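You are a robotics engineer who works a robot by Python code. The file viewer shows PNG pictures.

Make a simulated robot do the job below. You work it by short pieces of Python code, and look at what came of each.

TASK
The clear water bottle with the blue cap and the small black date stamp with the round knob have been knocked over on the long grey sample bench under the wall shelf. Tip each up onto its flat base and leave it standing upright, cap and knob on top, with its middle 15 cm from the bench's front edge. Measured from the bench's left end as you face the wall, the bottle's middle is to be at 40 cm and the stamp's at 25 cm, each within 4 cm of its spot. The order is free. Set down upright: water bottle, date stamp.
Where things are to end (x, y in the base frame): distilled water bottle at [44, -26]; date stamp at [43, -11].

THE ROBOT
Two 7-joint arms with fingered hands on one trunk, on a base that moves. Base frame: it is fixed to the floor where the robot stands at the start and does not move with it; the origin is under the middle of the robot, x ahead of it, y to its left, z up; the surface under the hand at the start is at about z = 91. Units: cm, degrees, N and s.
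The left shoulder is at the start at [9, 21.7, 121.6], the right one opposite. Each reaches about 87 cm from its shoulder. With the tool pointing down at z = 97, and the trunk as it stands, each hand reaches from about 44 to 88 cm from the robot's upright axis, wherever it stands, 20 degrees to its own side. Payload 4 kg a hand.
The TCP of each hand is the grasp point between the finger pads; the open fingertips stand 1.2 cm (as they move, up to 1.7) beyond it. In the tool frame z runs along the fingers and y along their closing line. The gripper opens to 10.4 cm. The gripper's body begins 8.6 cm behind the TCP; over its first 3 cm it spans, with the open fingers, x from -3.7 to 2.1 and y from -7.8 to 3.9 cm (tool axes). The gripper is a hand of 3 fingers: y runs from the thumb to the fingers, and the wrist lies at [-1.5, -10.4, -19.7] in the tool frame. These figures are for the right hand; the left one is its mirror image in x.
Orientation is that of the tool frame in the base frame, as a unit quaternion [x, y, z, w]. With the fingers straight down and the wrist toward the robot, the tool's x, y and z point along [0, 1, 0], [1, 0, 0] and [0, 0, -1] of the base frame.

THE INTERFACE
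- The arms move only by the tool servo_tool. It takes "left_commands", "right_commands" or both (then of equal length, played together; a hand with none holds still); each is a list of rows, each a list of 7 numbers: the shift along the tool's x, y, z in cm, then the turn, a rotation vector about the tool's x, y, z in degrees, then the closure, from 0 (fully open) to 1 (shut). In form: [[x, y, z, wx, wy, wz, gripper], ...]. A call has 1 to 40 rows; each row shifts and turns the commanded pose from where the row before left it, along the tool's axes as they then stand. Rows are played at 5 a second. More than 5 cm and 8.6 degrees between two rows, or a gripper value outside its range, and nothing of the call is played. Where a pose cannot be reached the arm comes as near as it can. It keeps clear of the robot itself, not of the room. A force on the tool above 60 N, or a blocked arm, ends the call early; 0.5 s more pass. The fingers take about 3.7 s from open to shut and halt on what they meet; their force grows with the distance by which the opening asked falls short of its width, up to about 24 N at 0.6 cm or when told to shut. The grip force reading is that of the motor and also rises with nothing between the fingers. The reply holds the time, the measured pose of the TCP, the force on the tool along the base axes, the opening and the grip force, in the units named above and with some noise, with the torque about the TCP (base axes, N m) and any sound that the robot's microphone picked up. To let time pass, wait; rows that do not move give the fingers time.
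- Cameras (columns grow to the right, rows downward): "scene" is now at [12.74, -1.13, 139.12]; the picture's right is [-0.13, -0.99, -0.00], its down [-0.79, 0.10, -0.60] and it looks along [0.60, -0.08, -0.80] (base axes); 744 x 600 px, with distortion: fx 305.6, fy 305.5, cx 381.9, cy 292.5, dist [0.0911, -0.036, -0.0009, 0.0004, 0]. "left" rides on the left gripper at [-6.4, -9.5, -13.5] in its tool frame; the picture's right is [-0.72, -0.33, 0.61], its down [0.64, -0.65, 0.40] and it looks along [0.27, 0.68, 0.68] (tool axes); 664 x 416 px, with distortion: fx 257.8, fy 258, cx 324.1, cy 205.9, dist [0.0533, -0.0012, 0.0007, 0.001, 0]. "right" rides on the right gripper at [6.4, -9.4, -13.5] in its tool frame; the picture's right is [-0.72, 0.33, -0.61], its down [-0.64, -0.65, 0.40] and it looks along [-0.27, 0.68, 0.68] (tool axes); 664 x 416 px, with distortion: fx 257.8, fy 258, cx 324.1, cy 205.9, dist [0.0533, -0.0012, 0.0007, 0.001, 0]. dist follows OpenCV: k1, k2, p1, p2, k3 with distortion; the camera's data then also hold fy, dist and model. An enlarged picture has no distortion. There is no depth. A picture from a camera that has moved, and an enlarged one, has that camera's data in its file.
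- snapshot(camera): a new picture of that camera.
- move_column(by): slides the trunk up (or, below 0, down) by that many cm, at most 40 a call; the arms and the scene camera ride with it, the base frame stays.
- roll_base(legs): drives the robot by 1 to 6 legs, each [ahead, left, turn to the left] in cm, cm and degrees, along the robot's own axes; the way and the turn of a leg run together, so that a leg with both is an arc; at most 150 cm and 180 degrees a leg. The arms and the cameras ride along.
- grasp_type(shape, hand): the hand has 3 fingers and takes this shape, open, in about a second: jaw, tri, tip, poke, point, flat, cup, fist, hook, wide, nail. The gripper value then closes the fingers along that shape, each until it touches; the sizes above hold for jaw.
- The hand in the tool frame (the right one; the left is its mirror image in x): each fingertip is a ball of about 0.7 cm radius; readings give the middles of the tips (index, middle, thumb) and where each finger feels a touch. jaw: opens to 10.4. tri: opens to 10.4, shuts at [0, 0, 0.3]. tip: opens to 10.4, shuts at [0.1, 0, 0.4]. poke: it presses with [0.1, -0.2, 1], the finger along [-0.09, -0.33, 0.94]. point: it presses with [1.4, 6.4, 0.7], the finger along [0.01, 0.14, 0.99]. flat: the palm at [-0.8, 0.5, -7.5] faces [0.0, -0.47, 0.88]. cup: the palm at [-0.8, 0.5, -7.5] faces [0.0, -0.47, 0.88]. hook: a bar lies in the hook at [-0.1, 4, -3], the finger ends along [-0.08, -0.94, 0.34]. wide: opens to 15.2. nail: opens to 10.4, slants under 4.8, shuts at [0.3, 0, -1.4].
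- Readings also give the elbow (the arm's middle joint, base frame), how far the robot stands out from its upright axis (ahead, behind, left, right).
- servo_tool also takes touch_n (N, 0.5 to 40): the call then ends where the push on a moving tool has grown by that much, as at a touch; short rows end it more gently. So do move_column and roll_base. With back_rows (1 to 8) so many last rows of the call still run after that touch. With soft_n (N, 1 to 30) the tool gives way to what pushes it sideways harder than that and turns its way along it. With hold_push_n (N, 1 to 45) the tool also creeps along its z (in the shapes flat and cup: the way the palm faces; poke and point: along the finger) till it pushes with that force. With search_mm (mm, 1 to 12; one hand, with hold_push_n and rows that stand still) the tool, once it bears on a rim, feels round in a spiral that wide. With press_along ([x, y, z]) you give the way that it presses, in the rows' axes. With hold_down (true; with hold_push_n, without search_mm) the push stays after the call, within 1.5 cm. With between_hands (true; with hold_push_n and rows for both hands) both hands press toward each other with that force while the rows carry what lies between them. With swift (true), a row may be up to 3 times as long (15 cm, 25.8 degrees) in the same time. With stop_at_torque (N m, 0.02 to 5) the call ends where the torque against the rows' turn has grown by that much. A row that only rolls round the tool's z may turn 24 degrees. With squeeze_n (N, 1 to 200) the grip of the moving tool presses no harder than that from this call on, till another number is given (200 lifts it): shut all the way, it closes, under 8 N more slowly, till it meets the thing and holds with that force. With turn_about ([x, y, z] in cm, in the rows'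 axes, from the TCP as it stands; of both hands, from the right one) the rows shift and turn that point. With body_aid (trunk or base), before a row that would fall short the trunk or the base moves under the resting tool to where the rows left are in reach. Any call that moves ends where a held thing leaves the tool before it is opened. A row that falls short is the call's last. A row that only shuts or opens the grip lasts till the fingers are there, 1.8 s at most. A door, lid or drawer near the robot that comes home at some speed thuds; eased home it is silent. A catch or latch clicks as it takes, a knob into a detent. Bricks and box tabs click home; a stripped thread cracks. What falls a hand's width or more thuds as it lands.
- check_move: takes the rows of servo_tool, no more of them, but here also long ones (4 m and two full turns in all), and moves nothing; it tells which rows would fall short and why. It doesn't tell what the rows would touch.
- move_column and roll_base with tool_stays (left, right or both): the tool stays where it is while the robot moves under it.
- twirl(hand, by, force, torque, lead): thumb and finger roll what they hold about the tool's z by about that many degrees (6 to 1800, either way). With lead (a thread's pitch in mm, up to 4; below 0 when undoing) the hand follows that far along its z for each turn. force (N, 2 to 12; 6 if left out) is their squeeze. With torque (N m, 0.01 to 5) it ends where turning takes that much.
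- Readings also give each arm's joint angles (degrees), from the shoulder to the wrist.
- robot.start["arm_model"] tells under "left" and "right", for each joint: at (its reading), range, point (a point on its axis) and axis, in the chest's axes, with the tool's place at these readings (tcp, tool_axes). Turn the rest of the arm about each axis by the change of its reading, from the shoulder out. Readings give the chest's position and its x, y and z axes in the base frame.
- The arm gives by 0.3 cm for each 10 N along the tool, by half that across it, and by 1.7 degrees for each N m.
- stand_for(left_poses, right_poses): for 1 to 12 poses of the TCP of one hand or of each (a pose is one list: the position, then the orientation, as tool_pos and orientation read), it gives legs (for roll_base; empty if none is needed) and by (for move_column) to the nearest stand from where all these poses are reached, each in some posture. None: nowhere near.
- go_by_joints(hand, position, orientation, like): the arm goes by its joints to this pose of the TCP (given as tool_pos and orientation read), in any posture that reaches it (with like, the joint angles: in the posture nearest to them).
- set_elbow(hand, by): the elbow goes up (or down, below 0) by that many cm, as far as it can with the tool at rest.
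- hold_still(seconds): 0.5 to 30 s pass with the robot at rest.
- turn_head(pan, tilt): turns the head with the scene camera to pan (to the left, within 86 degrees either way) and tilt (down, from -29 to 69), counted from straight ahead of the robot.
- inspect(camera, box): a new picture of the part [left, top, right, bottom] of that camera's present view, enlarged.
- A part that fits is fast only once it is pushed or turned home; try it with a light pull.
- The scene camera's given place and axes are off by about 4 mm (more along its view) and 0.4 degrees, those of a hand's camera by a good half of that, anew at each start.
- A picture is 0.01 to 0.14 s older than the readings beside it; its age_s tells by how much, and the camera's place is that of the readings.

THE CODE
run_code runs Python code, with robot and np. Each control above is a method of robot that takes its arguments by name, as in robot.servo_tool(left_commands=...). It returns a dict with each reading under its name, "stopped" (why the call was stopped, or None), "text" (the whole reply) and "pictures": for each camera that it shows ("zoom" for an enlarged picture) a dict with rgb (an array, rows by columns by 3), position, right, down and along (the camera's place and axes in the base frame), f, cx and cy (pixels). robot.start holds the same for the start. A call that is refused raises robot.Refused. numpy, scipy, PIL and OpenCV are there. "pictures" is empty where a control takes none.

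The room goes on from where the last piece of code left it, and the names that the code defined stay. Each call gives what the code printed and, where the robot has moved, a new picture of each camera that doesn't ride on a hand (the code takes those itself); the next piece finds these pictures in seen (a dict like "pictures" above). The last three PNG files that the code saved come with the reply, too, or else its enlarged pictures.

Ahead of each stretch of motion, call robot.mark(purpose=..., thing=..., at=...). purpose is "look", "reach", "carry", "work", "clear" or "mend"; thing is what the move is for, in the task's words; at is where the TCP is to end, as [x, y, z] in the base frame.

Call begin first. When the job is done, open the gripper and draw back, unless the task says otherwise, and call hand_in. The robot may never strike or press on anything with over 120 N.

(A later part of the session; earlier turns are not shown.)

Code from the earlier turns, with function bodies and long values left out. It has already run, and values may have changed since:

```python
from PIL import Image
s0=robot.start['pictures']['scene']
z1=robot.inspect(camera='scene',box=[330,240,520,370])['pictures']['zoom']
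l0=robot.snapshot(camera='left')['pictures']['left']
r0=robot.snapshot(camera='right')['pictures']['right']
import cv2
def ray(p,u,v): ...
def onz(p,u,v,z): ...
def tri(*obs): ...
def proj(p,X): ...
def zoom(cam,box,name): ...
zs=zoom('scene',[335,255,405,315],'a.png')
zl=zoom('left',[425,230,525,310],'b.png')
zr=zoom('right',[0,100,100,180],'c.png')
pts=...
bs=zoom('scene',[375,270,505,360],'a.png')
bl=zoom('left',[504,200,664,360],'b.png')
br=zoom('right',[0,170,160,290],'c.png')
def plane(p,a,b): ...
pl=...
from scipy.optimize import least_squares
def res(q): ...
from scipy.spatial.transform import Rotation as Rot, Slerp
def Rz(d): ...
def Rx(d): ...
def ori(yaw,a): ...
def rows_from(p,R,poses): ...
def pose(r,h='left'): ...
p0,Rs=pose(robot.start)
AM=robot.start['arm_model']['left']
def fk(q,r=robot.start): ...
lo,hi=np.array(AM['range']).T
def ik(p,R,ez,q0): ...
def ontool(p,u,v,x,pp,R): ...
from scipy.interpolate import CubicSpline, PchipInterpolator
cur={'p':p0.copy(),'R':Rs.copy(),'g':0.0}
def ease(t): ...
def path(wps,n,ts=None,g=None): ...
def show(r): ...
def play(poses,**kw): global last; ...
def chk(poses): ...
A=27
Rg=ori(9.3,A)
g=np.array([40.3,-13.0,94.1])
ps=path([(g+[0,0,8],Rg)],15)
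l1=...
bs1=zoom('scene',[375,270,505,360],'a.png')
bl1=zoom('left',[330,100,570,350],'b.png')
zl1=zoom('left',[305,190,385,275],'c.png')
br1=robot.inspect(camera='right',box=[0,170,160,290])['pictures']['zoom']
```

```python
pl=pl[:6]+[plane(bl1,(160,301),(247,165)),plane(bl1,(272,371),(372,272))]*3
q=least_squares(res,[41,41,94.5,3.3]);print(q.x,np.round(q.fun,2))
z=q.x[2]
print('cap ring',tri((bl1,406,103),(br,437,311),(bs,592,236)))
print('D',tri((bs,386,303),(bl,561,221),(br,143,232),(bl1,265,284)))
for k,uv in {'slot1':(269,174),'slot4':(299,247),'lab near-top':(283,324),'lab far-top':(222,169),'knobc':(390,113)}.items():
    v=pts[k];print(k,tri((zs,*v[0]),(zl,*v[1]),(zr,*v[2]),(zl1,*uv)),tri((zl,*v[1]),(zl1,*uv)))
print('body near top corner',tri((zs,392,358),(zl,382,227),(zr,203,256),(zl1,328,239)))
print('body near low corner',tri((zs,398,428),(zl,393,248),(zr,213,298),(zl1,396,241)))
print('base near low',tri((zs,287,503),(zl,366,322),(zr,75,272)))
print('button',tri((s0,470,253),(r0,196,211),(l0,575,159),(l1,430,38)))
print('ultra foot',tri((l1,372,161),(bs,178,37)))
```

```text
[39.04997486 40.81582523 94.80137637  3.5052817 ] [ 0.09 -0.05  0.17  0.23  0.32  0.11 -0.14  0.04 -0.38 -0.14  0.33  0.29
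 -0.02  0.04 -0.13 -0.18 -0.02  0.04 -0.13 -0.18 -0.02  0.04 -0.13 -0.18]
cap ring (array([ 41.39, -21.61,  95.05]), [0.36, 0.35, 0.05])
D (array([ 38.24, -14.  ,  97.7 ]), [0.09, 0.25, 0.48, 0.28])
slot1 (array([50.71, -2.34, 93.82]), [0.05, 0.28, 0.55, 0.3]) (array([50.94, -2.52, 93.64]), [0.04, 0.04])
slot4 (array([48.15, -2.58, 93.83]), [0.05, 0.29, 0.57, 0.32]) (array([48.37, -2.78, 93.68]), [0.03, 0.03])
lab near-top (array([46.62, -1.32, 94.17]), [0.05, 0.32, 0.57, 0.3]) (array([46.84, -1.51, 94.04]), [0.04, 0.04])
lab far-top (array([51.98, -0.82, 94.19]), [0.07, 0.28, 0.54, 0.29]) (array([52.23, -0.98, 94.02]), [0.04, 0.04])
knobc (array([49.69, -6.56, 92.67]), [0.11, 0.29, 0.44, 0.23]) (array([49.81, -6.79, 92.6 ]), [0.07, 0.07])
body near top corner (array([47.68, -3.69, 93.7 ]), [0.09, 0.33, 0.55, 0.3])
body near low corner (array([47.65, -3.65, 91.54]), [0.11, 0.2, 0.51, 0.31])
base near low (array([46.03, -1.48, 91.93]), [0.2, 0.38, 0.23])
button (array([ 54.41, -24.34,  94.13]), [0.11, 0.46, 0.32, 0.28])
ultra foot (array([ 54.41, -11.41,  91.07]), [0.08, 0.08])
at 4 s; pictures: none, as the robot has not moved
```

```python
pl=pl[:4]+pl[6:]
q=least_squares(res,[41,41,94.5,3.3]);print(q.x,np.round(q.fun,2))
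cur['p']=pose(last)[0]
g=np.array([q.x[0]+0.7*(q.x[1]-q.x[0]),-13.0,93.9]);print(g)
robot.mark(purpose='reach',thing='water bottle',at=g.tolist())
r=play(path([(g,Rg)],7))
if not r['stopped']:
    r=play([(g,Rg,1.0)]*2,squeeze_n=20)
l2=robot.snapshot(camera='left')['pictures']['left'];Image.fromarray(l2['rgb']).resize((1328,832),Image.LANCZOS).save('a.png')
_=zoom('scene',[350,230,550,390],'b.png')
```

```text
[39.25840657 40.99100144 94.54316371  3.54282586] [ 0.02 -0.09  0.21  0.24  0.12 -0.05  0.03  0.17 -0.04  0.04 -0.06 -0.15
 -0.04  0.04 -0.06 -0.15 -0.04  0.04 -0.06 -0.15]
[ 40.47122298 -13.          93.9       ]
clock: 6.1
left_tool_pos: [40.58, -12.93, 93.64]
left_orientation: [0.63, 0.74, 0.153, -0.178]
left_ft_force: [0.2, 0.4, 0.0]
left_torque: [-0.05, 0.01, -0.05]
left_finger_gap: 10.36
left_grasp_force: 0.0
left_shape: jaw
left_fingertips: [[-0.62, 5.79, 0.29], [1.01, 5.93, 0.4], [0.06, -5.87, 0.15]]
left_joint angles: [110.5, -1.8, -97.1, 89.3, 82.1, -99.3, 111.1]
left_elbow: [36.36, 6.1, 127.12]
left joints allow a turn about the tool's z of: [180.0, 0.0]
trunk travel left (down, up): [-60.5, 33.5]
robot x, y, heading: [-0.1, -0.11, -0.1]
stands out: [48.3, 30.7, 31.4, 60.7]
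chest position: [0.18, -0.28, 118.91]
chest axes: [[1.0, 0.0, -0.0019], [0.0, 1.0, 0.0027], [0.0019, -0.0027, 1.0]]
head pan, tilt: [-7.3, 52.7]
err [ 0.11  0.07 -0.26] [ 0.2 -0.1 -0.1] stopped None
clock: 8.4
left_tool_pos: [40.51, -12.86, 93.69]
left_orientation: [0.63, 0.741, 0.153, -0.178]
left_ft_force: [-1.5, 0.6, 0.1]
left_mean force: [-0.08, 0.07, 0.11]
left_torque: [-0.01, 0.01, 0.0]
left_finger_gap: 6.14
left_grasp_force: 20.1
left_shape: jaw
left_fingertips: [[-0.58, 3.47, 0.39], [1.15, 3.81, 0.43], [-0.06, -3.91, 0.36]]
left_touch: [[-0.55, 3.25, -0.1], [1.05, 3.51, 0.38], [-0.04, -3.46, 0.17]]
left_joint angles: [110.5, -1.8, -97.1, 89.3, 82.1, -99.2, 111.1]
left_elbow: [36.36, 6.1, 127.12]
left joints allow a turn about the tool's z of: [180.0, 0.0]
trunk travel left (down, up): [-60.5, 33.5]
robot x, y, heading: [-0.1, -0.11, -0.1]
stands out: [47.7, 30.7, 31.3, 60.7]
chest position: [0.21, -0.29, 118.91]
chest axes: [[1.0, 0.0, -0.0022], [0.0, 1.0, 0.0028], [0.0022, -0.0028, 1.0]]
head pan, tilt: [-7.3, 52.7]
err [ 0.04  0.14 -0.21] [ 0.2 -0.1 -0.1] stopped None
at 8 s; pictures: scene, a.png, b.png
```

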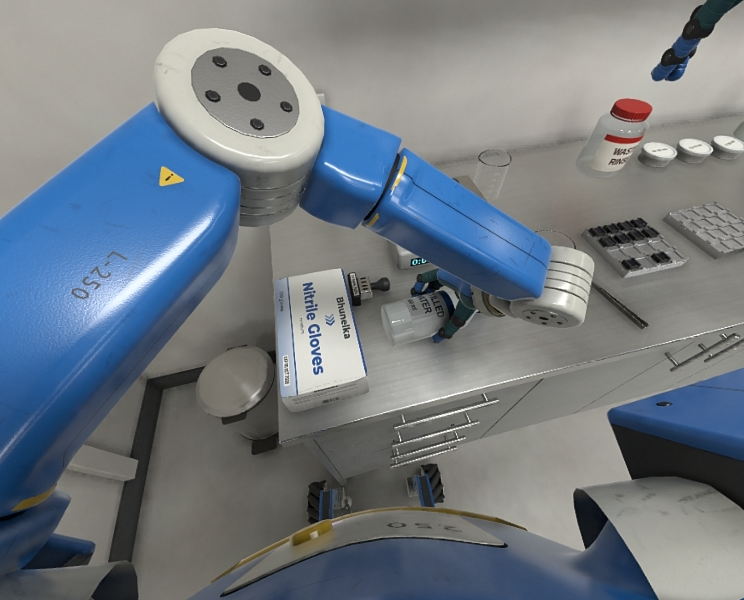

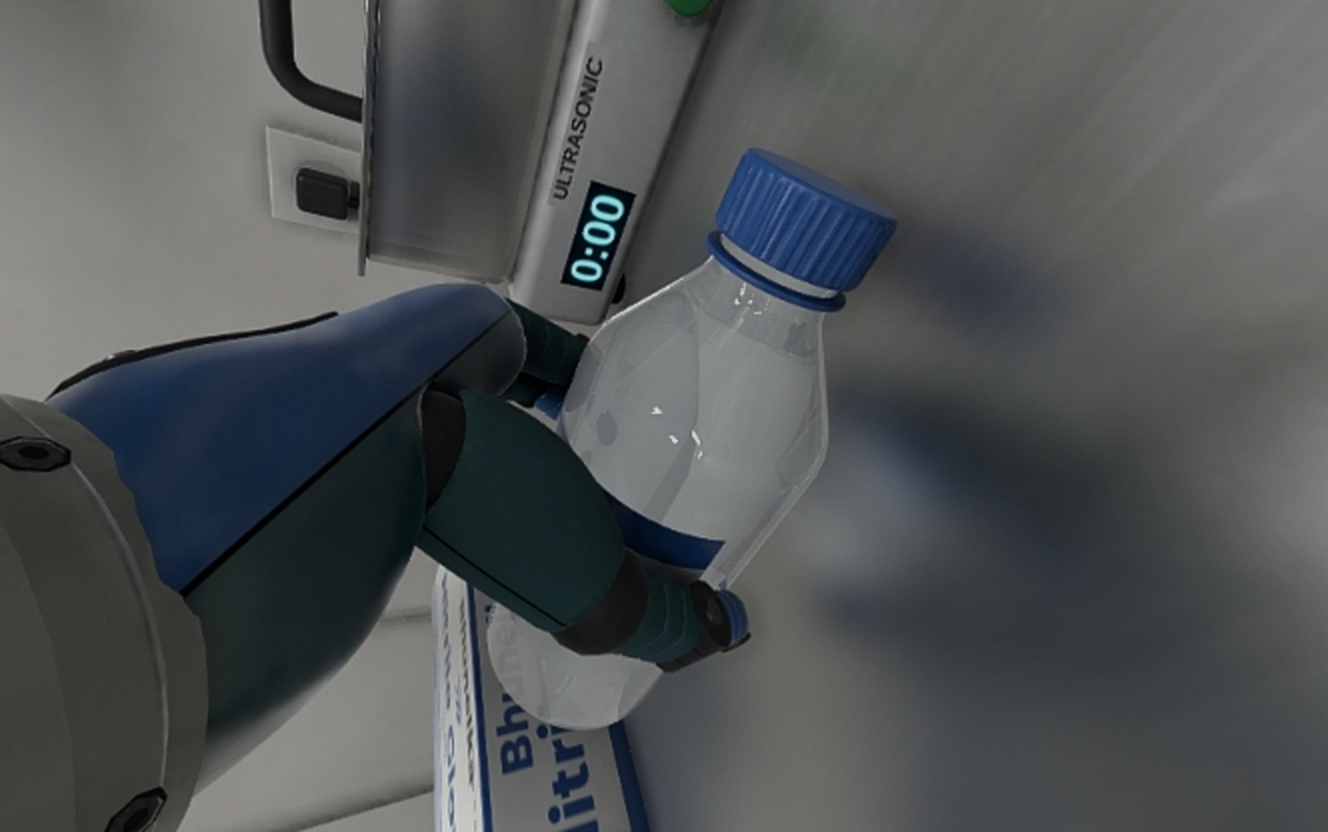

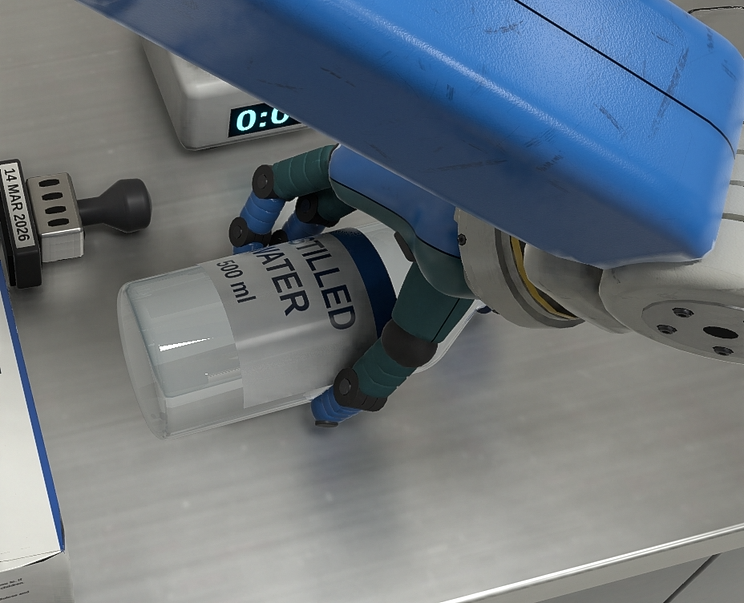

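```python
pg,Rgm=pose(last)
b_base=Rgm.T@(np.array([39.17,-5.5,94.5])-pg); b_ax=Rgm.T@np.array([0.168,-0.986,0])
Rp=ori(9.3,A-90)
pp=np.array([44,-26,91.0])-Rp@b_base; print(pp,Rp@b_ax)
ps=path([([40.8,-13.8,98.5],ori(9.3,A-10)),([42.3,-19,102.3],ori(9.3,A-55)),(pp+[0,0,2.8],Rp)],24)
if chk(ps):
    robot.mark(purpose='carry',thing='water bottle',at=pp.tolist())
    r=play(ps)
    l3=robot.snapshot(camera='left')['pictures']['left'];Image.fromarray(l3['rgb']).resize((1328,832),Image.LANCZOS).save('a.png')
    bs3=zoom('scene',[420,190,620,370],'b.png')
    br3=zoom('right',[0,150,280,350],'c.png')
```

```text
[ 44.26724202 -26.75952925  98.48151034] [0.00730762 0.00356401 1.00017693]
max step 1.1 7.19
every row is in reach
left fingertips at the last pose, as now bent (base frame): [[47.9, -26.8, 101.4], [48.0, -26.0, 99.9], [40.5, -27.6, 100.9]]
clock: 13.9
left_tool_pos: [44.22, -26.69, 101.19]
left_orientation: [0.552, 0.65, -0.34, 0.397]
left_ft_force: [-0.1, -0.4, -4.6]
left_torque: [-0.08, -0.05, 0.0]
left_finger_gap: 5.53
left_grasp_force: 19.9
left_shape: jaw
left_fingertips: [[-0.56, 3.07, 0.24], [1.15, 3.81, 0.43], [0.02, -3.59, 0.27]]
left_touch: [[-0.38, 2.88, -0.28], [1.08, 3.31, 0.32], [0.22, -3.48, -0.69]]
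left_joint angles: [69.4, 14.3, -78.8, 112.5, 2.0, -71.6, 152.9]
left_elbow: [38.67, 20.95, 108.84]
left joints allow a turn about the tool's z of: [230.0, -90.0]
trunk travel left (down, up): [-60.5, 33.5]
robot x, y, heading: [-0.1, -0.11, -0.1]
stands out: [50.6, 30.6, 30.2, 60.6]
chest position: [0.31, -0.27, 118.78]
chest axes: [[1.0, 0.0, -0.0026], [0.0, 1.0, 0.0025], [0.0026, -0.0025, 1.0]]
head pan, tilt: [-7.3, 52.7]
err [-0.05  0.07 -0.09] [-0.   0.2 -0.1] stopped None
at 14 s; pictures: scene, a.png, b.png, c.png
```

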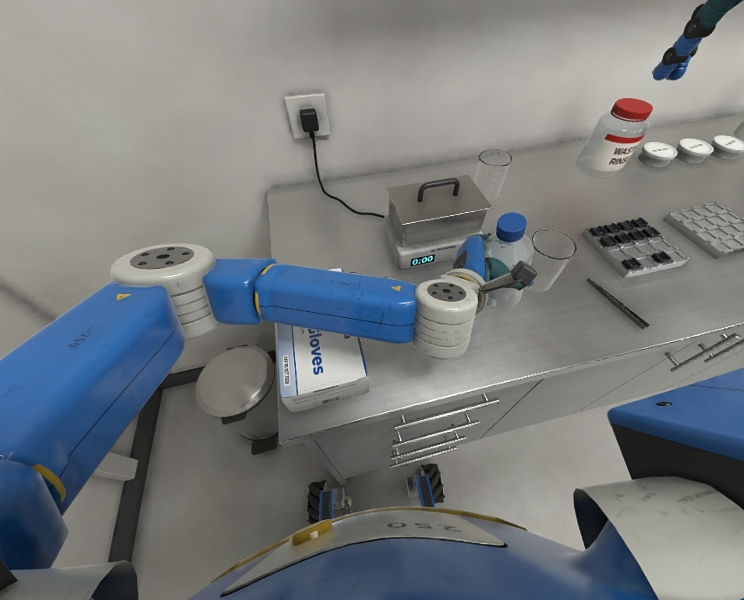

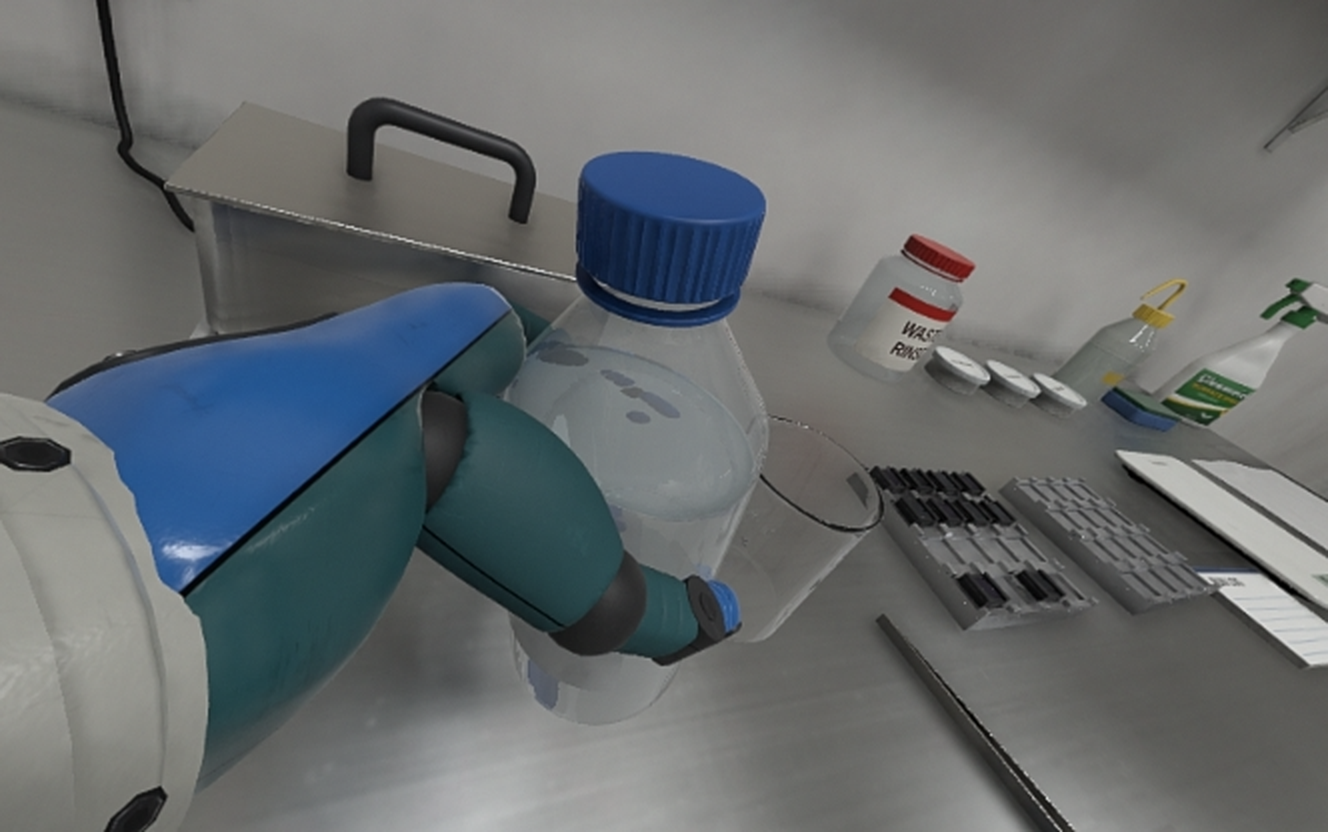

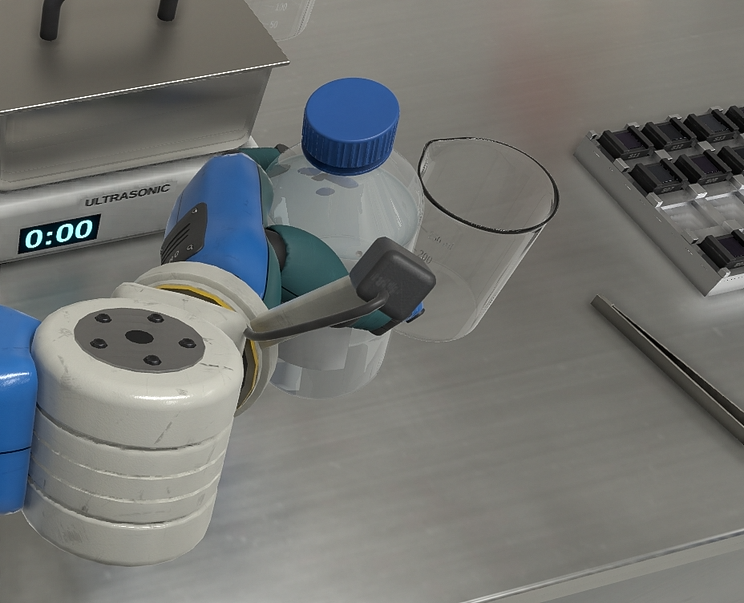

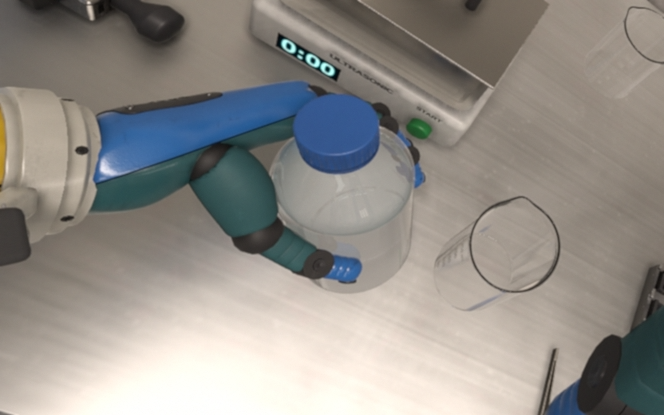

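```python
print('cap top',tri((l3,336,92.5),(bs3,353,110),(br3,336,124)),tri((l3,336,92.5),(bs3,353,110)))
def circ_res(p,uvs,c,n,rad):
    out=[]
    for u,v in uvs:
        o,d=ray(p,u,v);X=o+d*((c-o)@n)/(d@n);out.append(np.linalg.norm(X-c)-rad)
    return out
def side_res(p,uvs,c,n,rad):
    out=[]
    for u,v in uvs:
        o,d=ray(p,u,v);m=np.cross(d,n);out.append(abs((c-o)@m)/np.linalg.norm(m)-rad)
    return out
h=lambda L:[((u+.5)/2-.5,(v+.5)/2-.5) for u,v in L]
def resb(x,L=None):
    c=x[:3];n=np.array([x[3],x[4],1]);n/=np.linalg.norm(n);L=x[5];rc=x[6]
    o=[]
    o+=circ_res(l3,h([(535,700),(560,717),(590,724),(640,712),(665,688)]),c+0.3*n,n,3.4)
    o+=circ_res(bs3,[(275,390),(320,398),(360,388),(378,371)],c+0.3*n,n,3.4)
    o+=[0.5*e for e in circ_res(br3,[(320,284),(350,293),(385,281),(406,258)],c+0.3*n,n,3.4)]
    o+=side_res(l3,h([(755,485),(724,560),(511,625)]),c,n,3.5)
    o+=[0.5*e for e in side_res(br3,[(413,195),(411,240)],c,n,3.5)]
    o+=side_res(bs3,[(420,232),(389,345)],c,n,3.5)
    o+=circ_res(l3,h([(582,172),(650,152),(720,166),(765,200),(700,222),(630,210)]),c+L*n,n,rc)
    o+=circ_res(bs3,[(306,112),(353,78),(399,108),(352,142)],c+L*n,n,rc)
    o+=[0.5*e for e in circ_res(br3,[(294,124),(336,94),(378,122),(336,154)],c+L*n,n,rc)]
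    o.append((L-18.2)*1.0)
    return o
s=least_squares(resb,[44,-27,94,0,0.2,18.2,1.6]);print(s.x.round(3),np.round(s.fun,2))
n=np.array([s.x[3],s.x[4],1]);n/=np.linalg.norm(n);print('tilt',np.degrees(np.arccos(n[2])),n)
print('beaker rim',tri((bs3,489,186),(br3,515,245)),onz(br3,478,272,91),onz(bs3,440,305,91))
```

```text
cap top (array([ 43.03, -22.52, 111.22]), [0.18, 0.22, 0.13]) (array([ 43.42, -22.78, 111.02]), [0.14, 0.14])
[ 4.4124e+01 -2.7061e+01  9.3336e+01 -4.5000e-02  2.4600e-01  1.8256e+01
  1.7690e+00] [-0.05 -0.11 -0.16 -0.15 -0.13  0.26  0.03  0.11  0.15  0.04  0.03 -0.07
 -0.07 -0.08 -0.07 -0.04 -0.13 -0.09  0.22  0.16  0.    0.01 -0.01 -0.13
  0.    0.1  -0.14  0.16  0.13 -0.14  0.18  0.07 -0.18 -0.06  0.06]
tilt 14.043856269815171 [-0.04317     0.23879368  0.97011027]
beaker rim (array([ 47.61, -35.17, 101.29]), [0.1, 0.1]) [ 48.31460171 -35.7671806   91.        ] [ 47.73686621 -36.94490996  91.        ]
at 14 s; pictures: none, as the robot has not moved
```

```python
s3=seen['scene']
def fk2(q,r):
    T=np.eye(4);pts=[];axs=[]
    for i in range(7):
        ax=np.array(AM['axis'][i]);ax=ax/np.linalg.norm(ax);pt=np.array(AM['point'][i])
        pts.append(T[:3,:3]@pt+T[:3,3]);axs.append(T[:3,:3]@ax)
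        M=np.eye(4);M[:3,:3]=Rot.from_rotvec(ax*np.radians(q[i]-AM['at'][i])).as_matrix();M[:3,3]=pt-M[:3,:3]@pt
        T=T@M
    C=np.array(r['chest axes']).T;c=np.array(r['chest position'])
    return C@(T[:3,:3]@np.array(AM['tcp'])+T[:3,3])+c, C@T[:3,:3]@np.array(AM['tool_axes']).T, np.array(pts)@C.T+c, np.array(axs)@C.T
qn=np.array(last['left_joint angles'])
t,S,P,AX=fk2(qn,last);print(t,P[3],P[5],AX[3],AX[5])
for hh in (-5,-4,-3,0,3,4,5): print(hh,proj(bs3,P[5]+hh*AX[5]).round(0),proj(s3,P[3]+hh*AX[3]).round(0))
def follow(q,poses,r):
    q=np.array(q,float)
    for p,R,_ in poses:
        for it in range(4):
            t,S,P,AX=fk2(q,r)
            J=np.r_[np.cross(AX,t-P).T,AX.T*30]
            e=np.r_[p-t,Rot.from_matrix(R@S.T).as_rotvec()*30]
            q+=np.degrees(np.linalg.pinv(J)@e)
    return q,fk2(q,r)[2]
print(follow([110.5,-1.8,-97.1,89.3,82.1,-99.2,111.1],ps,last)[0].round(1),qn)
for nme,uv in dict(fr=(366,378),fl=(283,399),br=(343,268),bl=(277,278)).items(): print(nme,onz(s0,*uv,97).round(1))
_=zoom('scene',[100,200,500,420],'a.png')
r3=robot.snapshot(camera='right')['pictures']['right'];Image.fromarray(r3['rgb']).save('b.png')
print('box corner',tri((zs,93,131),(zl,148,219)), 'box near',tri((s0,366,378),(l2,225,412)))
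```

```text
[ 44.06484501 -26.62271634 101.29049461] [ 38.98107305  20.80221529 108.63222295] [ 30.80881498 -10.28069951 108.87392638] [-0.35491087  0.08603331 -0.93093991] [-0.38513822  0.09746606 -0.91770443]
-5 [[139. 303.]] [[160. 254.]]
-4 [[134. 330.]] [[163. 262.]]
-3 [[129. 357.]] [[166. 270.]]
0 [[117. 432.]] [[175. 292.]]
3 [[105. 501.]] [[182. 312.]]
4 [[101. 523.]] [[185. 318.]]
5 [[ 98. 544.]] [[187. 325.]]
[ 87.7  15.8 -91.6 112.1   7.3 -69.7 173.2] [ 69.4  14.3 -78.8 112.5   2.  -71.6 152.9]
fr [29.6 -1.  97. ]
fl [28.2 10.4 97. ]
br [50.9  1.3 97. ]
bl [50. 13. 97.]
box corner (array([50.82,  1.3 , 97.12]), [0.1, 0.1]) box near (array([32.32, -0.98, 97.66]), [2.77, 2.77])
at 14 s; pictures: a.png, b.png
```

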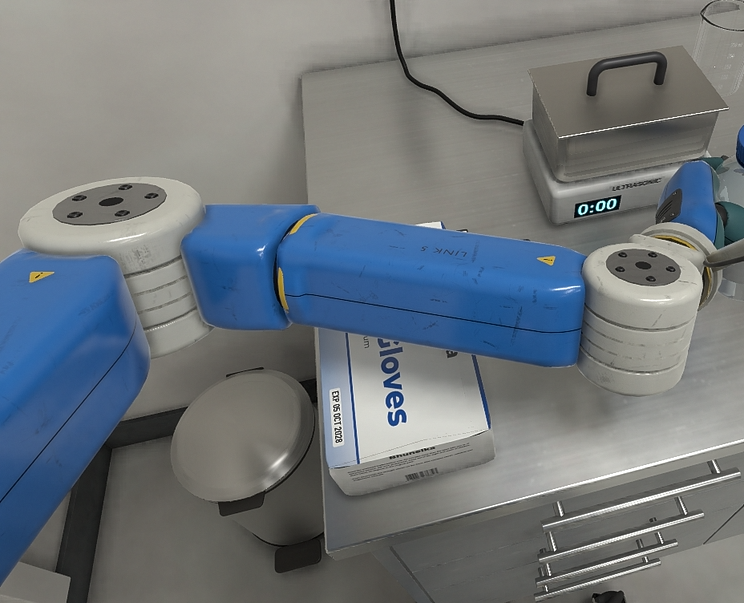

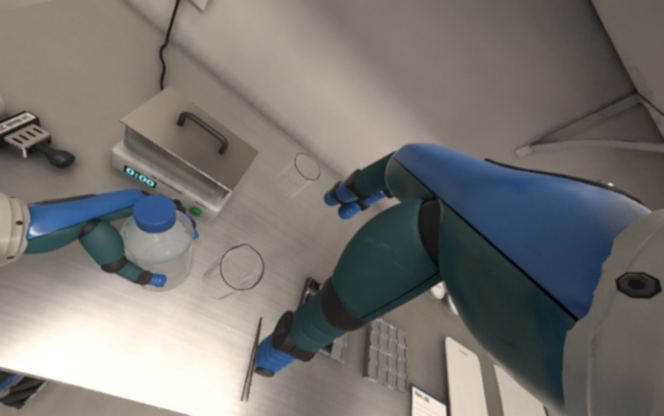

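```python
pn,Rn=pose(last)
b_base=Rn.T@(s.x[:3]-pn); b_ax=Rn.T@n
Bc=np.array([39.7,5.9,94.05]);BR=Rz(6.3);Bh=np.array([10.9,6.1,3.1])
def dbox(X):
    d=np.abs((X-Bc)@BR)-Bh;return np.linalg.norm(np.maximum(d,0),axis=-1)
def ik7(p,R,q7,r,q0=None):
    def f(q):
        t,S,P,_=fk2(q,r)
        return np.r_[t-p,Rot.from_matrix(R.T@S).as_rotvec(degrees=True)*0.5,(q[6]-q7)*0.2]
    s_=least_squares(f,qn if q0 is None else q0,bounds=(lo,hi));return s_.x,np.linalg.norm(s_.fun)
def clear(q,r):
    P=fk2(q,r)[2];L=P[5]+np.linspace(0,1,33)[:,None]*(P[3]-P[5]);return (dbox(L).min()-3.8).round(1),P[3].round(0),P[5].round(0)
def shifted(dx,dy,dz):
    r=dict(last);r['chest position']=np.array(last['chest position'])+[dx,dy,dz];return r
corr=np.cross(n,[0,0,1]);corr=corr/np.linalg.norm(corr)
for sh in [(0,0,0),(0,0,12),(-12,0,0)]:
 for dl in (9,14):
  for yw in (-20,0,25):
    R=Rz(yw)@Rot.from_rotvec(corr*dl,degrees=True).as_matrix()@Rn;p=np.array([44,-26,91+3.3*np.sin(np.radians(14-dl))])-R@b_base
    o=[]
    for q7 in (153,166):
        q,e=ik7(p,R,q7,shifted(*sh));o.append((q7,round(e,1),int(q[5]),*clear(q,shifted(*sh))))
    print(sh,dl,yw,*[' '.join(map(str,x))+' |' for x in o])
```

```text
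(0, 0, 0) 9 -20 153 0.0 -43 10.5 [ 41.  22. 120.] [ 37.  -8. 110.] | 166 0.0 -40 10.8 [ 41.  20. 124.] [ 37.  -8. 110.] |
(0, 0, 0) 9 0 153 0.0 -73 9.7 [ 40.  19. 113.] [ 31. -12. 110.] | 166 0.0 -69 11.4 [ 41.  17. 119.] [ 31. -12. 110.] |
(0, 0, 0) 9 25 153 0.0 -102 4.9 [ 36.  12. 106.] [ 27. -19. 110.] | 166 0.0 -100 10.0 [ 38.  11. 112.] [ 27. -19. 110.] |
(0, 0, 0) 14 -20 153 0.0 -43 12.3 [ 41.  19. 123.] [ 37. -10. 111.] | 166 0.0 -40 12.6 [ 40.  17. 127.] [ 37. -10. 111.] |
(0, 0, 0) 14 0 153 0.0 -73 11.7 [ 41.  17. 116.] [ 32. -14. 111.] | 166 0.0 -67 13.5 [ 40.  15. 123.] [ 32. -14. 111.] |
(0, 0, 0) 14 25 153 0.0 -102 7.3 [ 37.  11. 108.] [ 28. -20. 111.] | 166 0.0 -98 12.1 [ 38.  10. 115.] [ 28. -20. 111.] |
(0, 0, 12) 9 -20 153 0.0 -38 10.6 [ 39.  21. 121.] [ 37.  -8. 110.] | 166 0.0 -39 10.8 [ 40.  20. 125.] [ 37.  -8. 110.] |
(0, 0, 12) 9 0 153 0.0 -65 10.5 [ 37.  19. 116.] [ 31. -12. 110.] | 166 0.0 -65 11.7 [ 39.  17. 121.] [ 31. -12. 110.] |
(0, 0, 12) 9 25 153 0.0 -89 8.8 [ 31.  13. 110.] [ 27. -19. 110.] | 166 0.0 -91 11.5 [ 34.  12. 115.] [ 27. -19. 110.] |
(0, 0, 12) 14 -20 153 0.0 -41 12.4 [ 40.  19. 124.] [ 37. -10. 111.] | 166 0.0 -40 12.6 [ 41.  17. 128.] [ 37. -10. 111.] |
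(0, 0, 12) 14 0 153 0.0 -66 12.4 [ 38.  17. 119.] [ 32. -14. 111.] | 166 0.0 -65 13.7 [ 39.  15. 124.] [ 32. -14. 111.] |
(0, 0, 12) 14 25 153 0.0 -91 10.5 [ 32.  12. 112.] [ 28. -20. 111.] | 166 0.0 -91 13.5 [ 35.  10. 118.] [ 28. -20. 111.] |
(-12, 0, 0) 9 -20 153 0.0 -20 10.7 [ 29.  20. 123.] [ 37.  -8. 110.] | 166 0.0 -18 10.8 [ 29.  19. 125.] [ 37.  -8. 110.] |
(-12, 0, 0) 9 0 153 0.0 -50 10.9 [ 29.  19. 118.] [ 31. -12. 110.] | 166 0.0 -47 11.9 [ 29.  17. 123.] [ 31. -12. 110.] |
(-12, 0, 0) 9 25 153 0.0 -82 9.5 [ 27.  14. 111.] [ 27. -19. 110.] | 166 0.0 -79 12.5 [ 28.  13. 117.] [ 27. -19. 110.] |
(-12, 0, 0) 14 -20 153 0.0 -20 12.5 [ 29.  17. 126.] [ 37. -10. 111.] | 166 0.0 -18 12.6 [ 28.  16. 128.] [ 37. -10. 111.] |
(-12, 0, 0) 14 0 153 0.0 -49 13.0 [ 29.  17. 121.] [ 32. -14. 111.] | 166 0.0 -44 13.9 [ 28.  14. 126.] [ 32. -14. 111.] |
(-12, 0, 0) 14 25 153 0.0 -81 11.5 [ 27.  12. 114.] [ 28. -20. 111.] | 166 0.0 -75 14.9 [ 27.  11. 121.] [ 28. -20. 111.] |
at 14 s; pictures: none, as the robot has not moved
```

```python
Rp=Rot.from_rotvec(corr*14,degrees=True).as_matrix()@Rn
pp=np.array([44,-26,91.0])-Rp@b_base;print(pp)
cur['p'],cur['R']=pn,Rn
ps=path([(pp+[0,0,0.9],Rp)],6)
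if chk(ps):
    robot.mark(purpose='carry',thing='water bottle',at=pp.tolist())
    r=play(ps)
def overlay(p,c,n,name,sc=1):
    im=cv2.resize(p['rgb'],None,fx=sc,fy=sc,interpolation=cv2.INTER_CUBIC)
    e1=np.cross(n,[1,0,0]);e1/=np.linalg.norm(e1);e2=np.cross(n,e1);th=np.linspace(0,2*np.pi,40)[:,None]
    for hh,rad in ((0.3,3.4),(12.6,3.5),(18.25,1.77)):
        for u,v in proj(p,c+hh*n+rad*(np.cos(th)*e1+np.sin(th)*e2)): cv2.circle(im,(int(round((u+.5)*sc-.5)),int(round((v+.5)*sc-.5))),1,(255,0,0),-1)
    Image.fromarray(im).save(name)
pm,Rm=pose(last)
l4=robot.snapshot(camera='left')['pictures']['left']
bs4=robot.inspect(camera='scene',box=[420,190,620,370])['pictures']['zoom']
br4=robot.inspect(camera='right',box=[0,150,280,350])['pictures']['zoom']
for p,nm,sc in ((l4,'a.png',2),(bs4,'b.png',1),(br4,'c.png',1)): overlay(p,pm+Rm@b_base,Rm@b_ax,nm,sc)
```

```text
[ 44.43538806 -27.50899919  98.70509881]
max step 0.45 3.5
every row is in reach
left fingertips at the last pose, as now bent (base frame): [[47.7, -27.7, 99.7], [48.2, -26.5, 98.4], [41.0, -28.4, 99.3]]
clock: 15.7
left_tool_pos: [44.6, -27.61, 99.56]
left_orientation: [0.588, 0.695, -0.269, 0.314]
left_ft_force: [0.2, 0.4, -5.6]
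left_torque: [-0.1, 0.0, 0.03]
left_finger_gap: 5.53
left_grasp_force: 19.8
left_shape: jaw
left_fingertips: [[-0.56, 3.07, 0.24], [1.15, 3.81, 0.43], [0.02, -3.59, 0.27]]
left_touch: [[-0.37, 2.93, -0.26], [1.06, 3.36, 0.29], [0.17, -3.37, -0.73]]
left_joint angles: [72.5, 9.5, -75.2, 107.0, 15.4, -78.2, 139.5]
left_elbow: [39.01, 17.87, 110.24]
left joints allow a turn about the tool's z of: [360.0, -80.0]
trunk travel left (down, up): [-60.5, 33.5]
robot x, y, heading: [-0.1, -0.11, -0.1]
stands out: [51.0, 30.7, 30.3, 60.7]
chest position: [0.31, -0.28, 118.81]
chest axes: [[1.0, 0.0, -0.0026], [0.0, 1.0, 0.0027], [0.0026, -0.0027, 1.0]]
head pan, tilt: [-7.3, 52.7]
err [ 0.16 -0.1  -0.05] [ 0.2 -0.2  0.1] stopped None
at 16 s; pictures: scene, a.png, b.png, c.png
```

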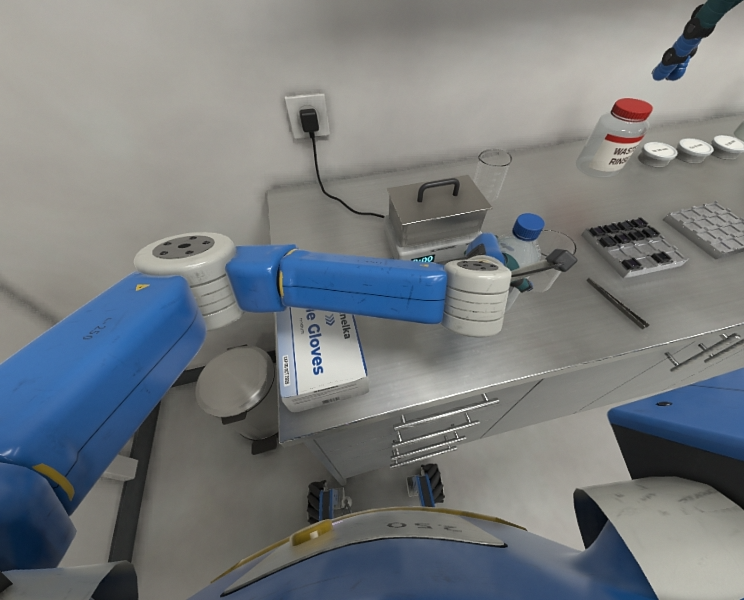

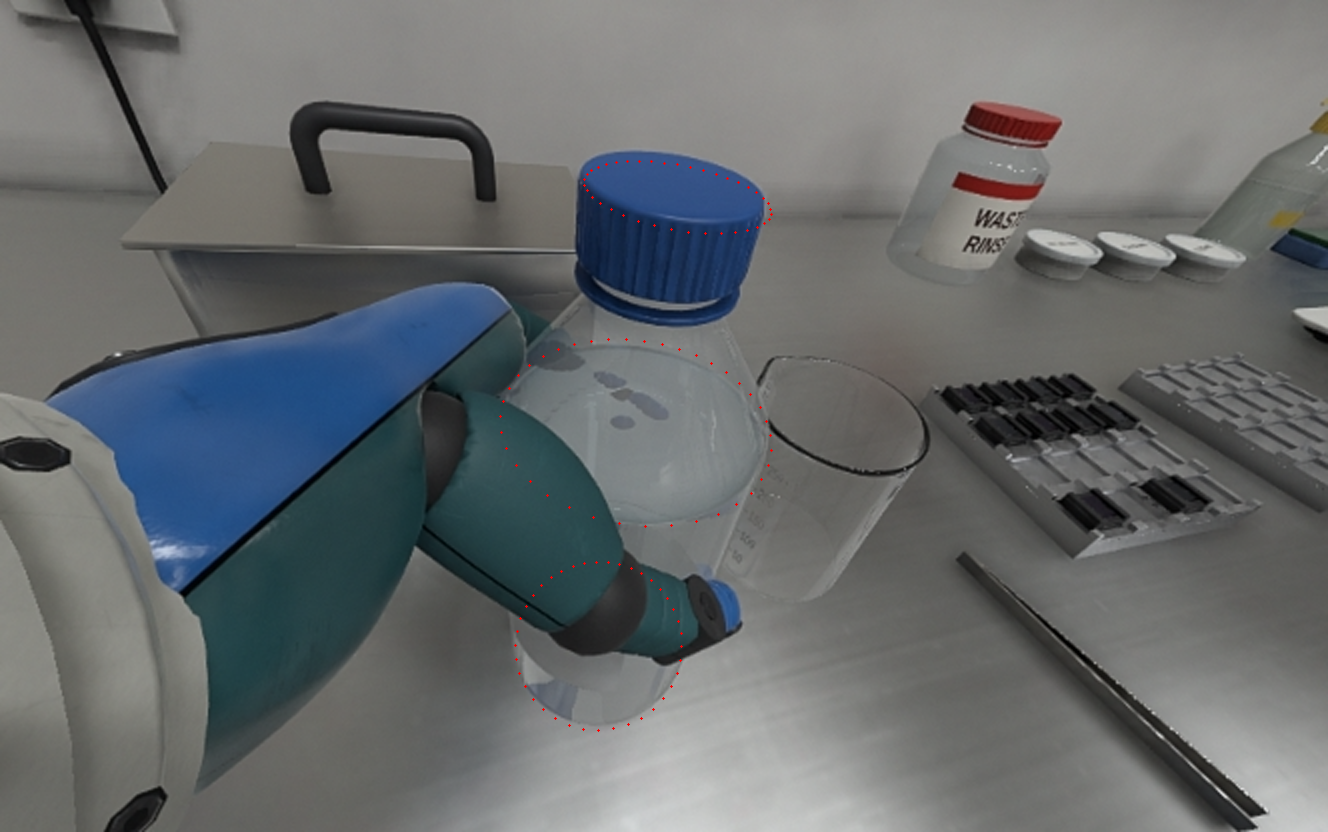

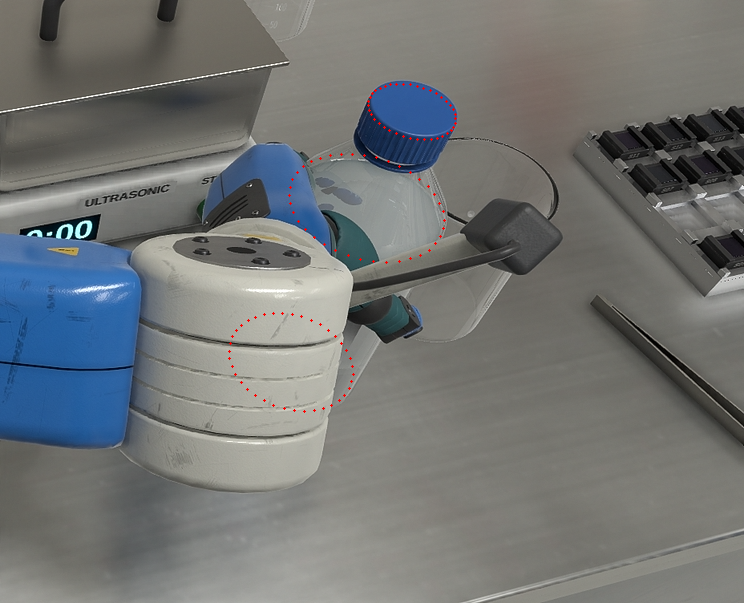

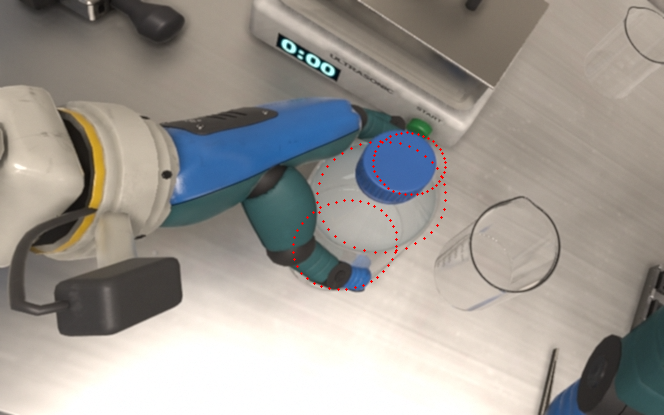

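```python
ps=[(pp+[0,0,0.9-0.2*i],Rp,1.0) for i in range(1,9)]
r=play(ps,touch_n=4)
```

```text
clock: 17.2
left_tool_pos: [44.63, -27.48, 98.9]
left_orientation: [0.588, 0.695, -0.269, 0.314]
left_ft_force: [0.2, 0.9, -3.4]
left_torque: [-0.09, -0.03, 0.03]
left_finger_gap: 5.53
left_grasp_force: 19.5
left_shape: jaw
left_fingertips: [[-0.56, 3.07, 0.24], [1.15, 3.81, 0.43], [-0.08, -3.63, 0.29]]
left_touch: [[-0.36, 2.84, -0.16], [1.08, 3.3, 0.3], [0.07, -3.38, -0.75]]
left_joint angles: [71.6, 9.4, -75.5, 106.9, 14.5, -78.0, 139.3]
left_elbow: [38.97, 17.93, 109.38]
left joints allow a turn about the tool's z of: [360.0, -80.0]
trunk travel left (down, up): [-60.4, 33.6]
robot x, y, heading: [-0.1, -0.11, -0.1]
stands out: [50.9, 30.6, 30.3, 60.6]
chest position: [0.34, -0.29, 118.92]
chest axes: [[1.0, 0.0, -0.0025], [0.0, 1.0, 0.0024], [0.0025, -0.0024, 1.0]]
head pan, tilt: [-7.3, 52.7]
stopped in row 5 (left hand): the force on the tool changed by as much as was asked; the commanded pose now lies on the row's line, as far along as the tool got
err [0.19 0.03 0.89] [ 0.2 -0.2  0.1] stopped stopped in row 5 (left hand): the force on the tool changed by as much as was asked; the commanded pose now lies on the row's line, as far along as the tool got
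at 17 s; pictures: scene
```

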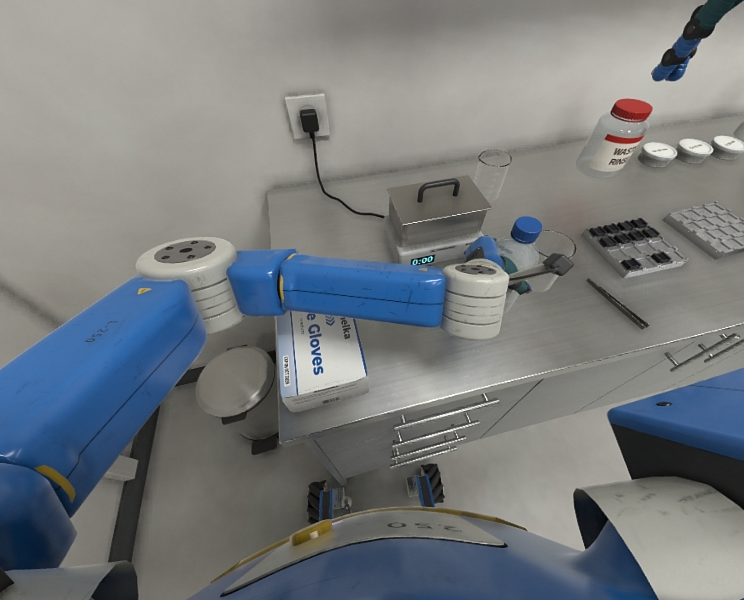

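```python
T=lambda X:(Rm.T@(np.array(X)-pm)).round(1)
print('cam rear',T(tri((bs4,528,240),(br4,60,310))[0]),tri((bs4,528,240),(br4,60,310))[1])
print('cam front',T(tri((bs4,490,225),(br4,178,283))[0]))
for uv in [(255,150),(240,142),(200,150),(168,158),(60,177),(25,198)]: print('back',ontool(l4,*uv,-0.6,pm,Rm),ontool(l4,*uv,-1.5,pm,Rm))
print('lid fl',tri((s0,403,223),(l0,475,197),(l3,83,93),(l4,61,122),(l2,180,136)))
print('lid fr',tri((s0,492,208),(l0,586,100)))
print('base fl low',tri((z1,275,163),(l1,364,171),(l2,300,161)))
print('tank fl low',tri((z1,290,72),(l1,329,154),(l2,252,138)))
print('box br top',tri((zs,93,131),(zl,148,219),(zl1,122,250)))
_=zoom('scene',[330,170,470,290],'a.png')
```

```text
cam rear [ -7.4 -11.9 -16.4] [0.06, 0.06]
cam front [ -6.7  -9.7 -13.8]
back [-0.6  7.3 -5.6] [-1.5  4.7 -6.8]
back [-0.6  6.9 -6.9] [-1.5  4.4 -7.9]
back [-0.6  2.7 -9.7] [ -1.5   0.9 -10.2]
back [ -0.6   0.7 -11. ] [ -1.5  -0.9 -11.4]
back [ -0.6  -2.5 -13.2] [ -1.5  -3.5 -13.2]
back [ -0.6  -3.4 -13.5] [ -1.5  -4.4 -13.5]
lid fl (array([ 54.41, -10.16, 103.17]), [0.16, 0.05, 0.14, 0.02, 0.04])
lid fr (array([ 56.32, -27.01, 103.33]), [0.17, 0.17])
base fl low (array([ 53.85, -10.03,  91.78]), [0.16, 0.1, 0.12])
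tank fl low (array([ 55.11, -10.78,  96.93]), [0.12, 0.1, 0.18])
box br top (array([51.02,  1.34, 96.66]), [0.2, 0.1, 0.14])
at 17 s; pictures: a.png
```

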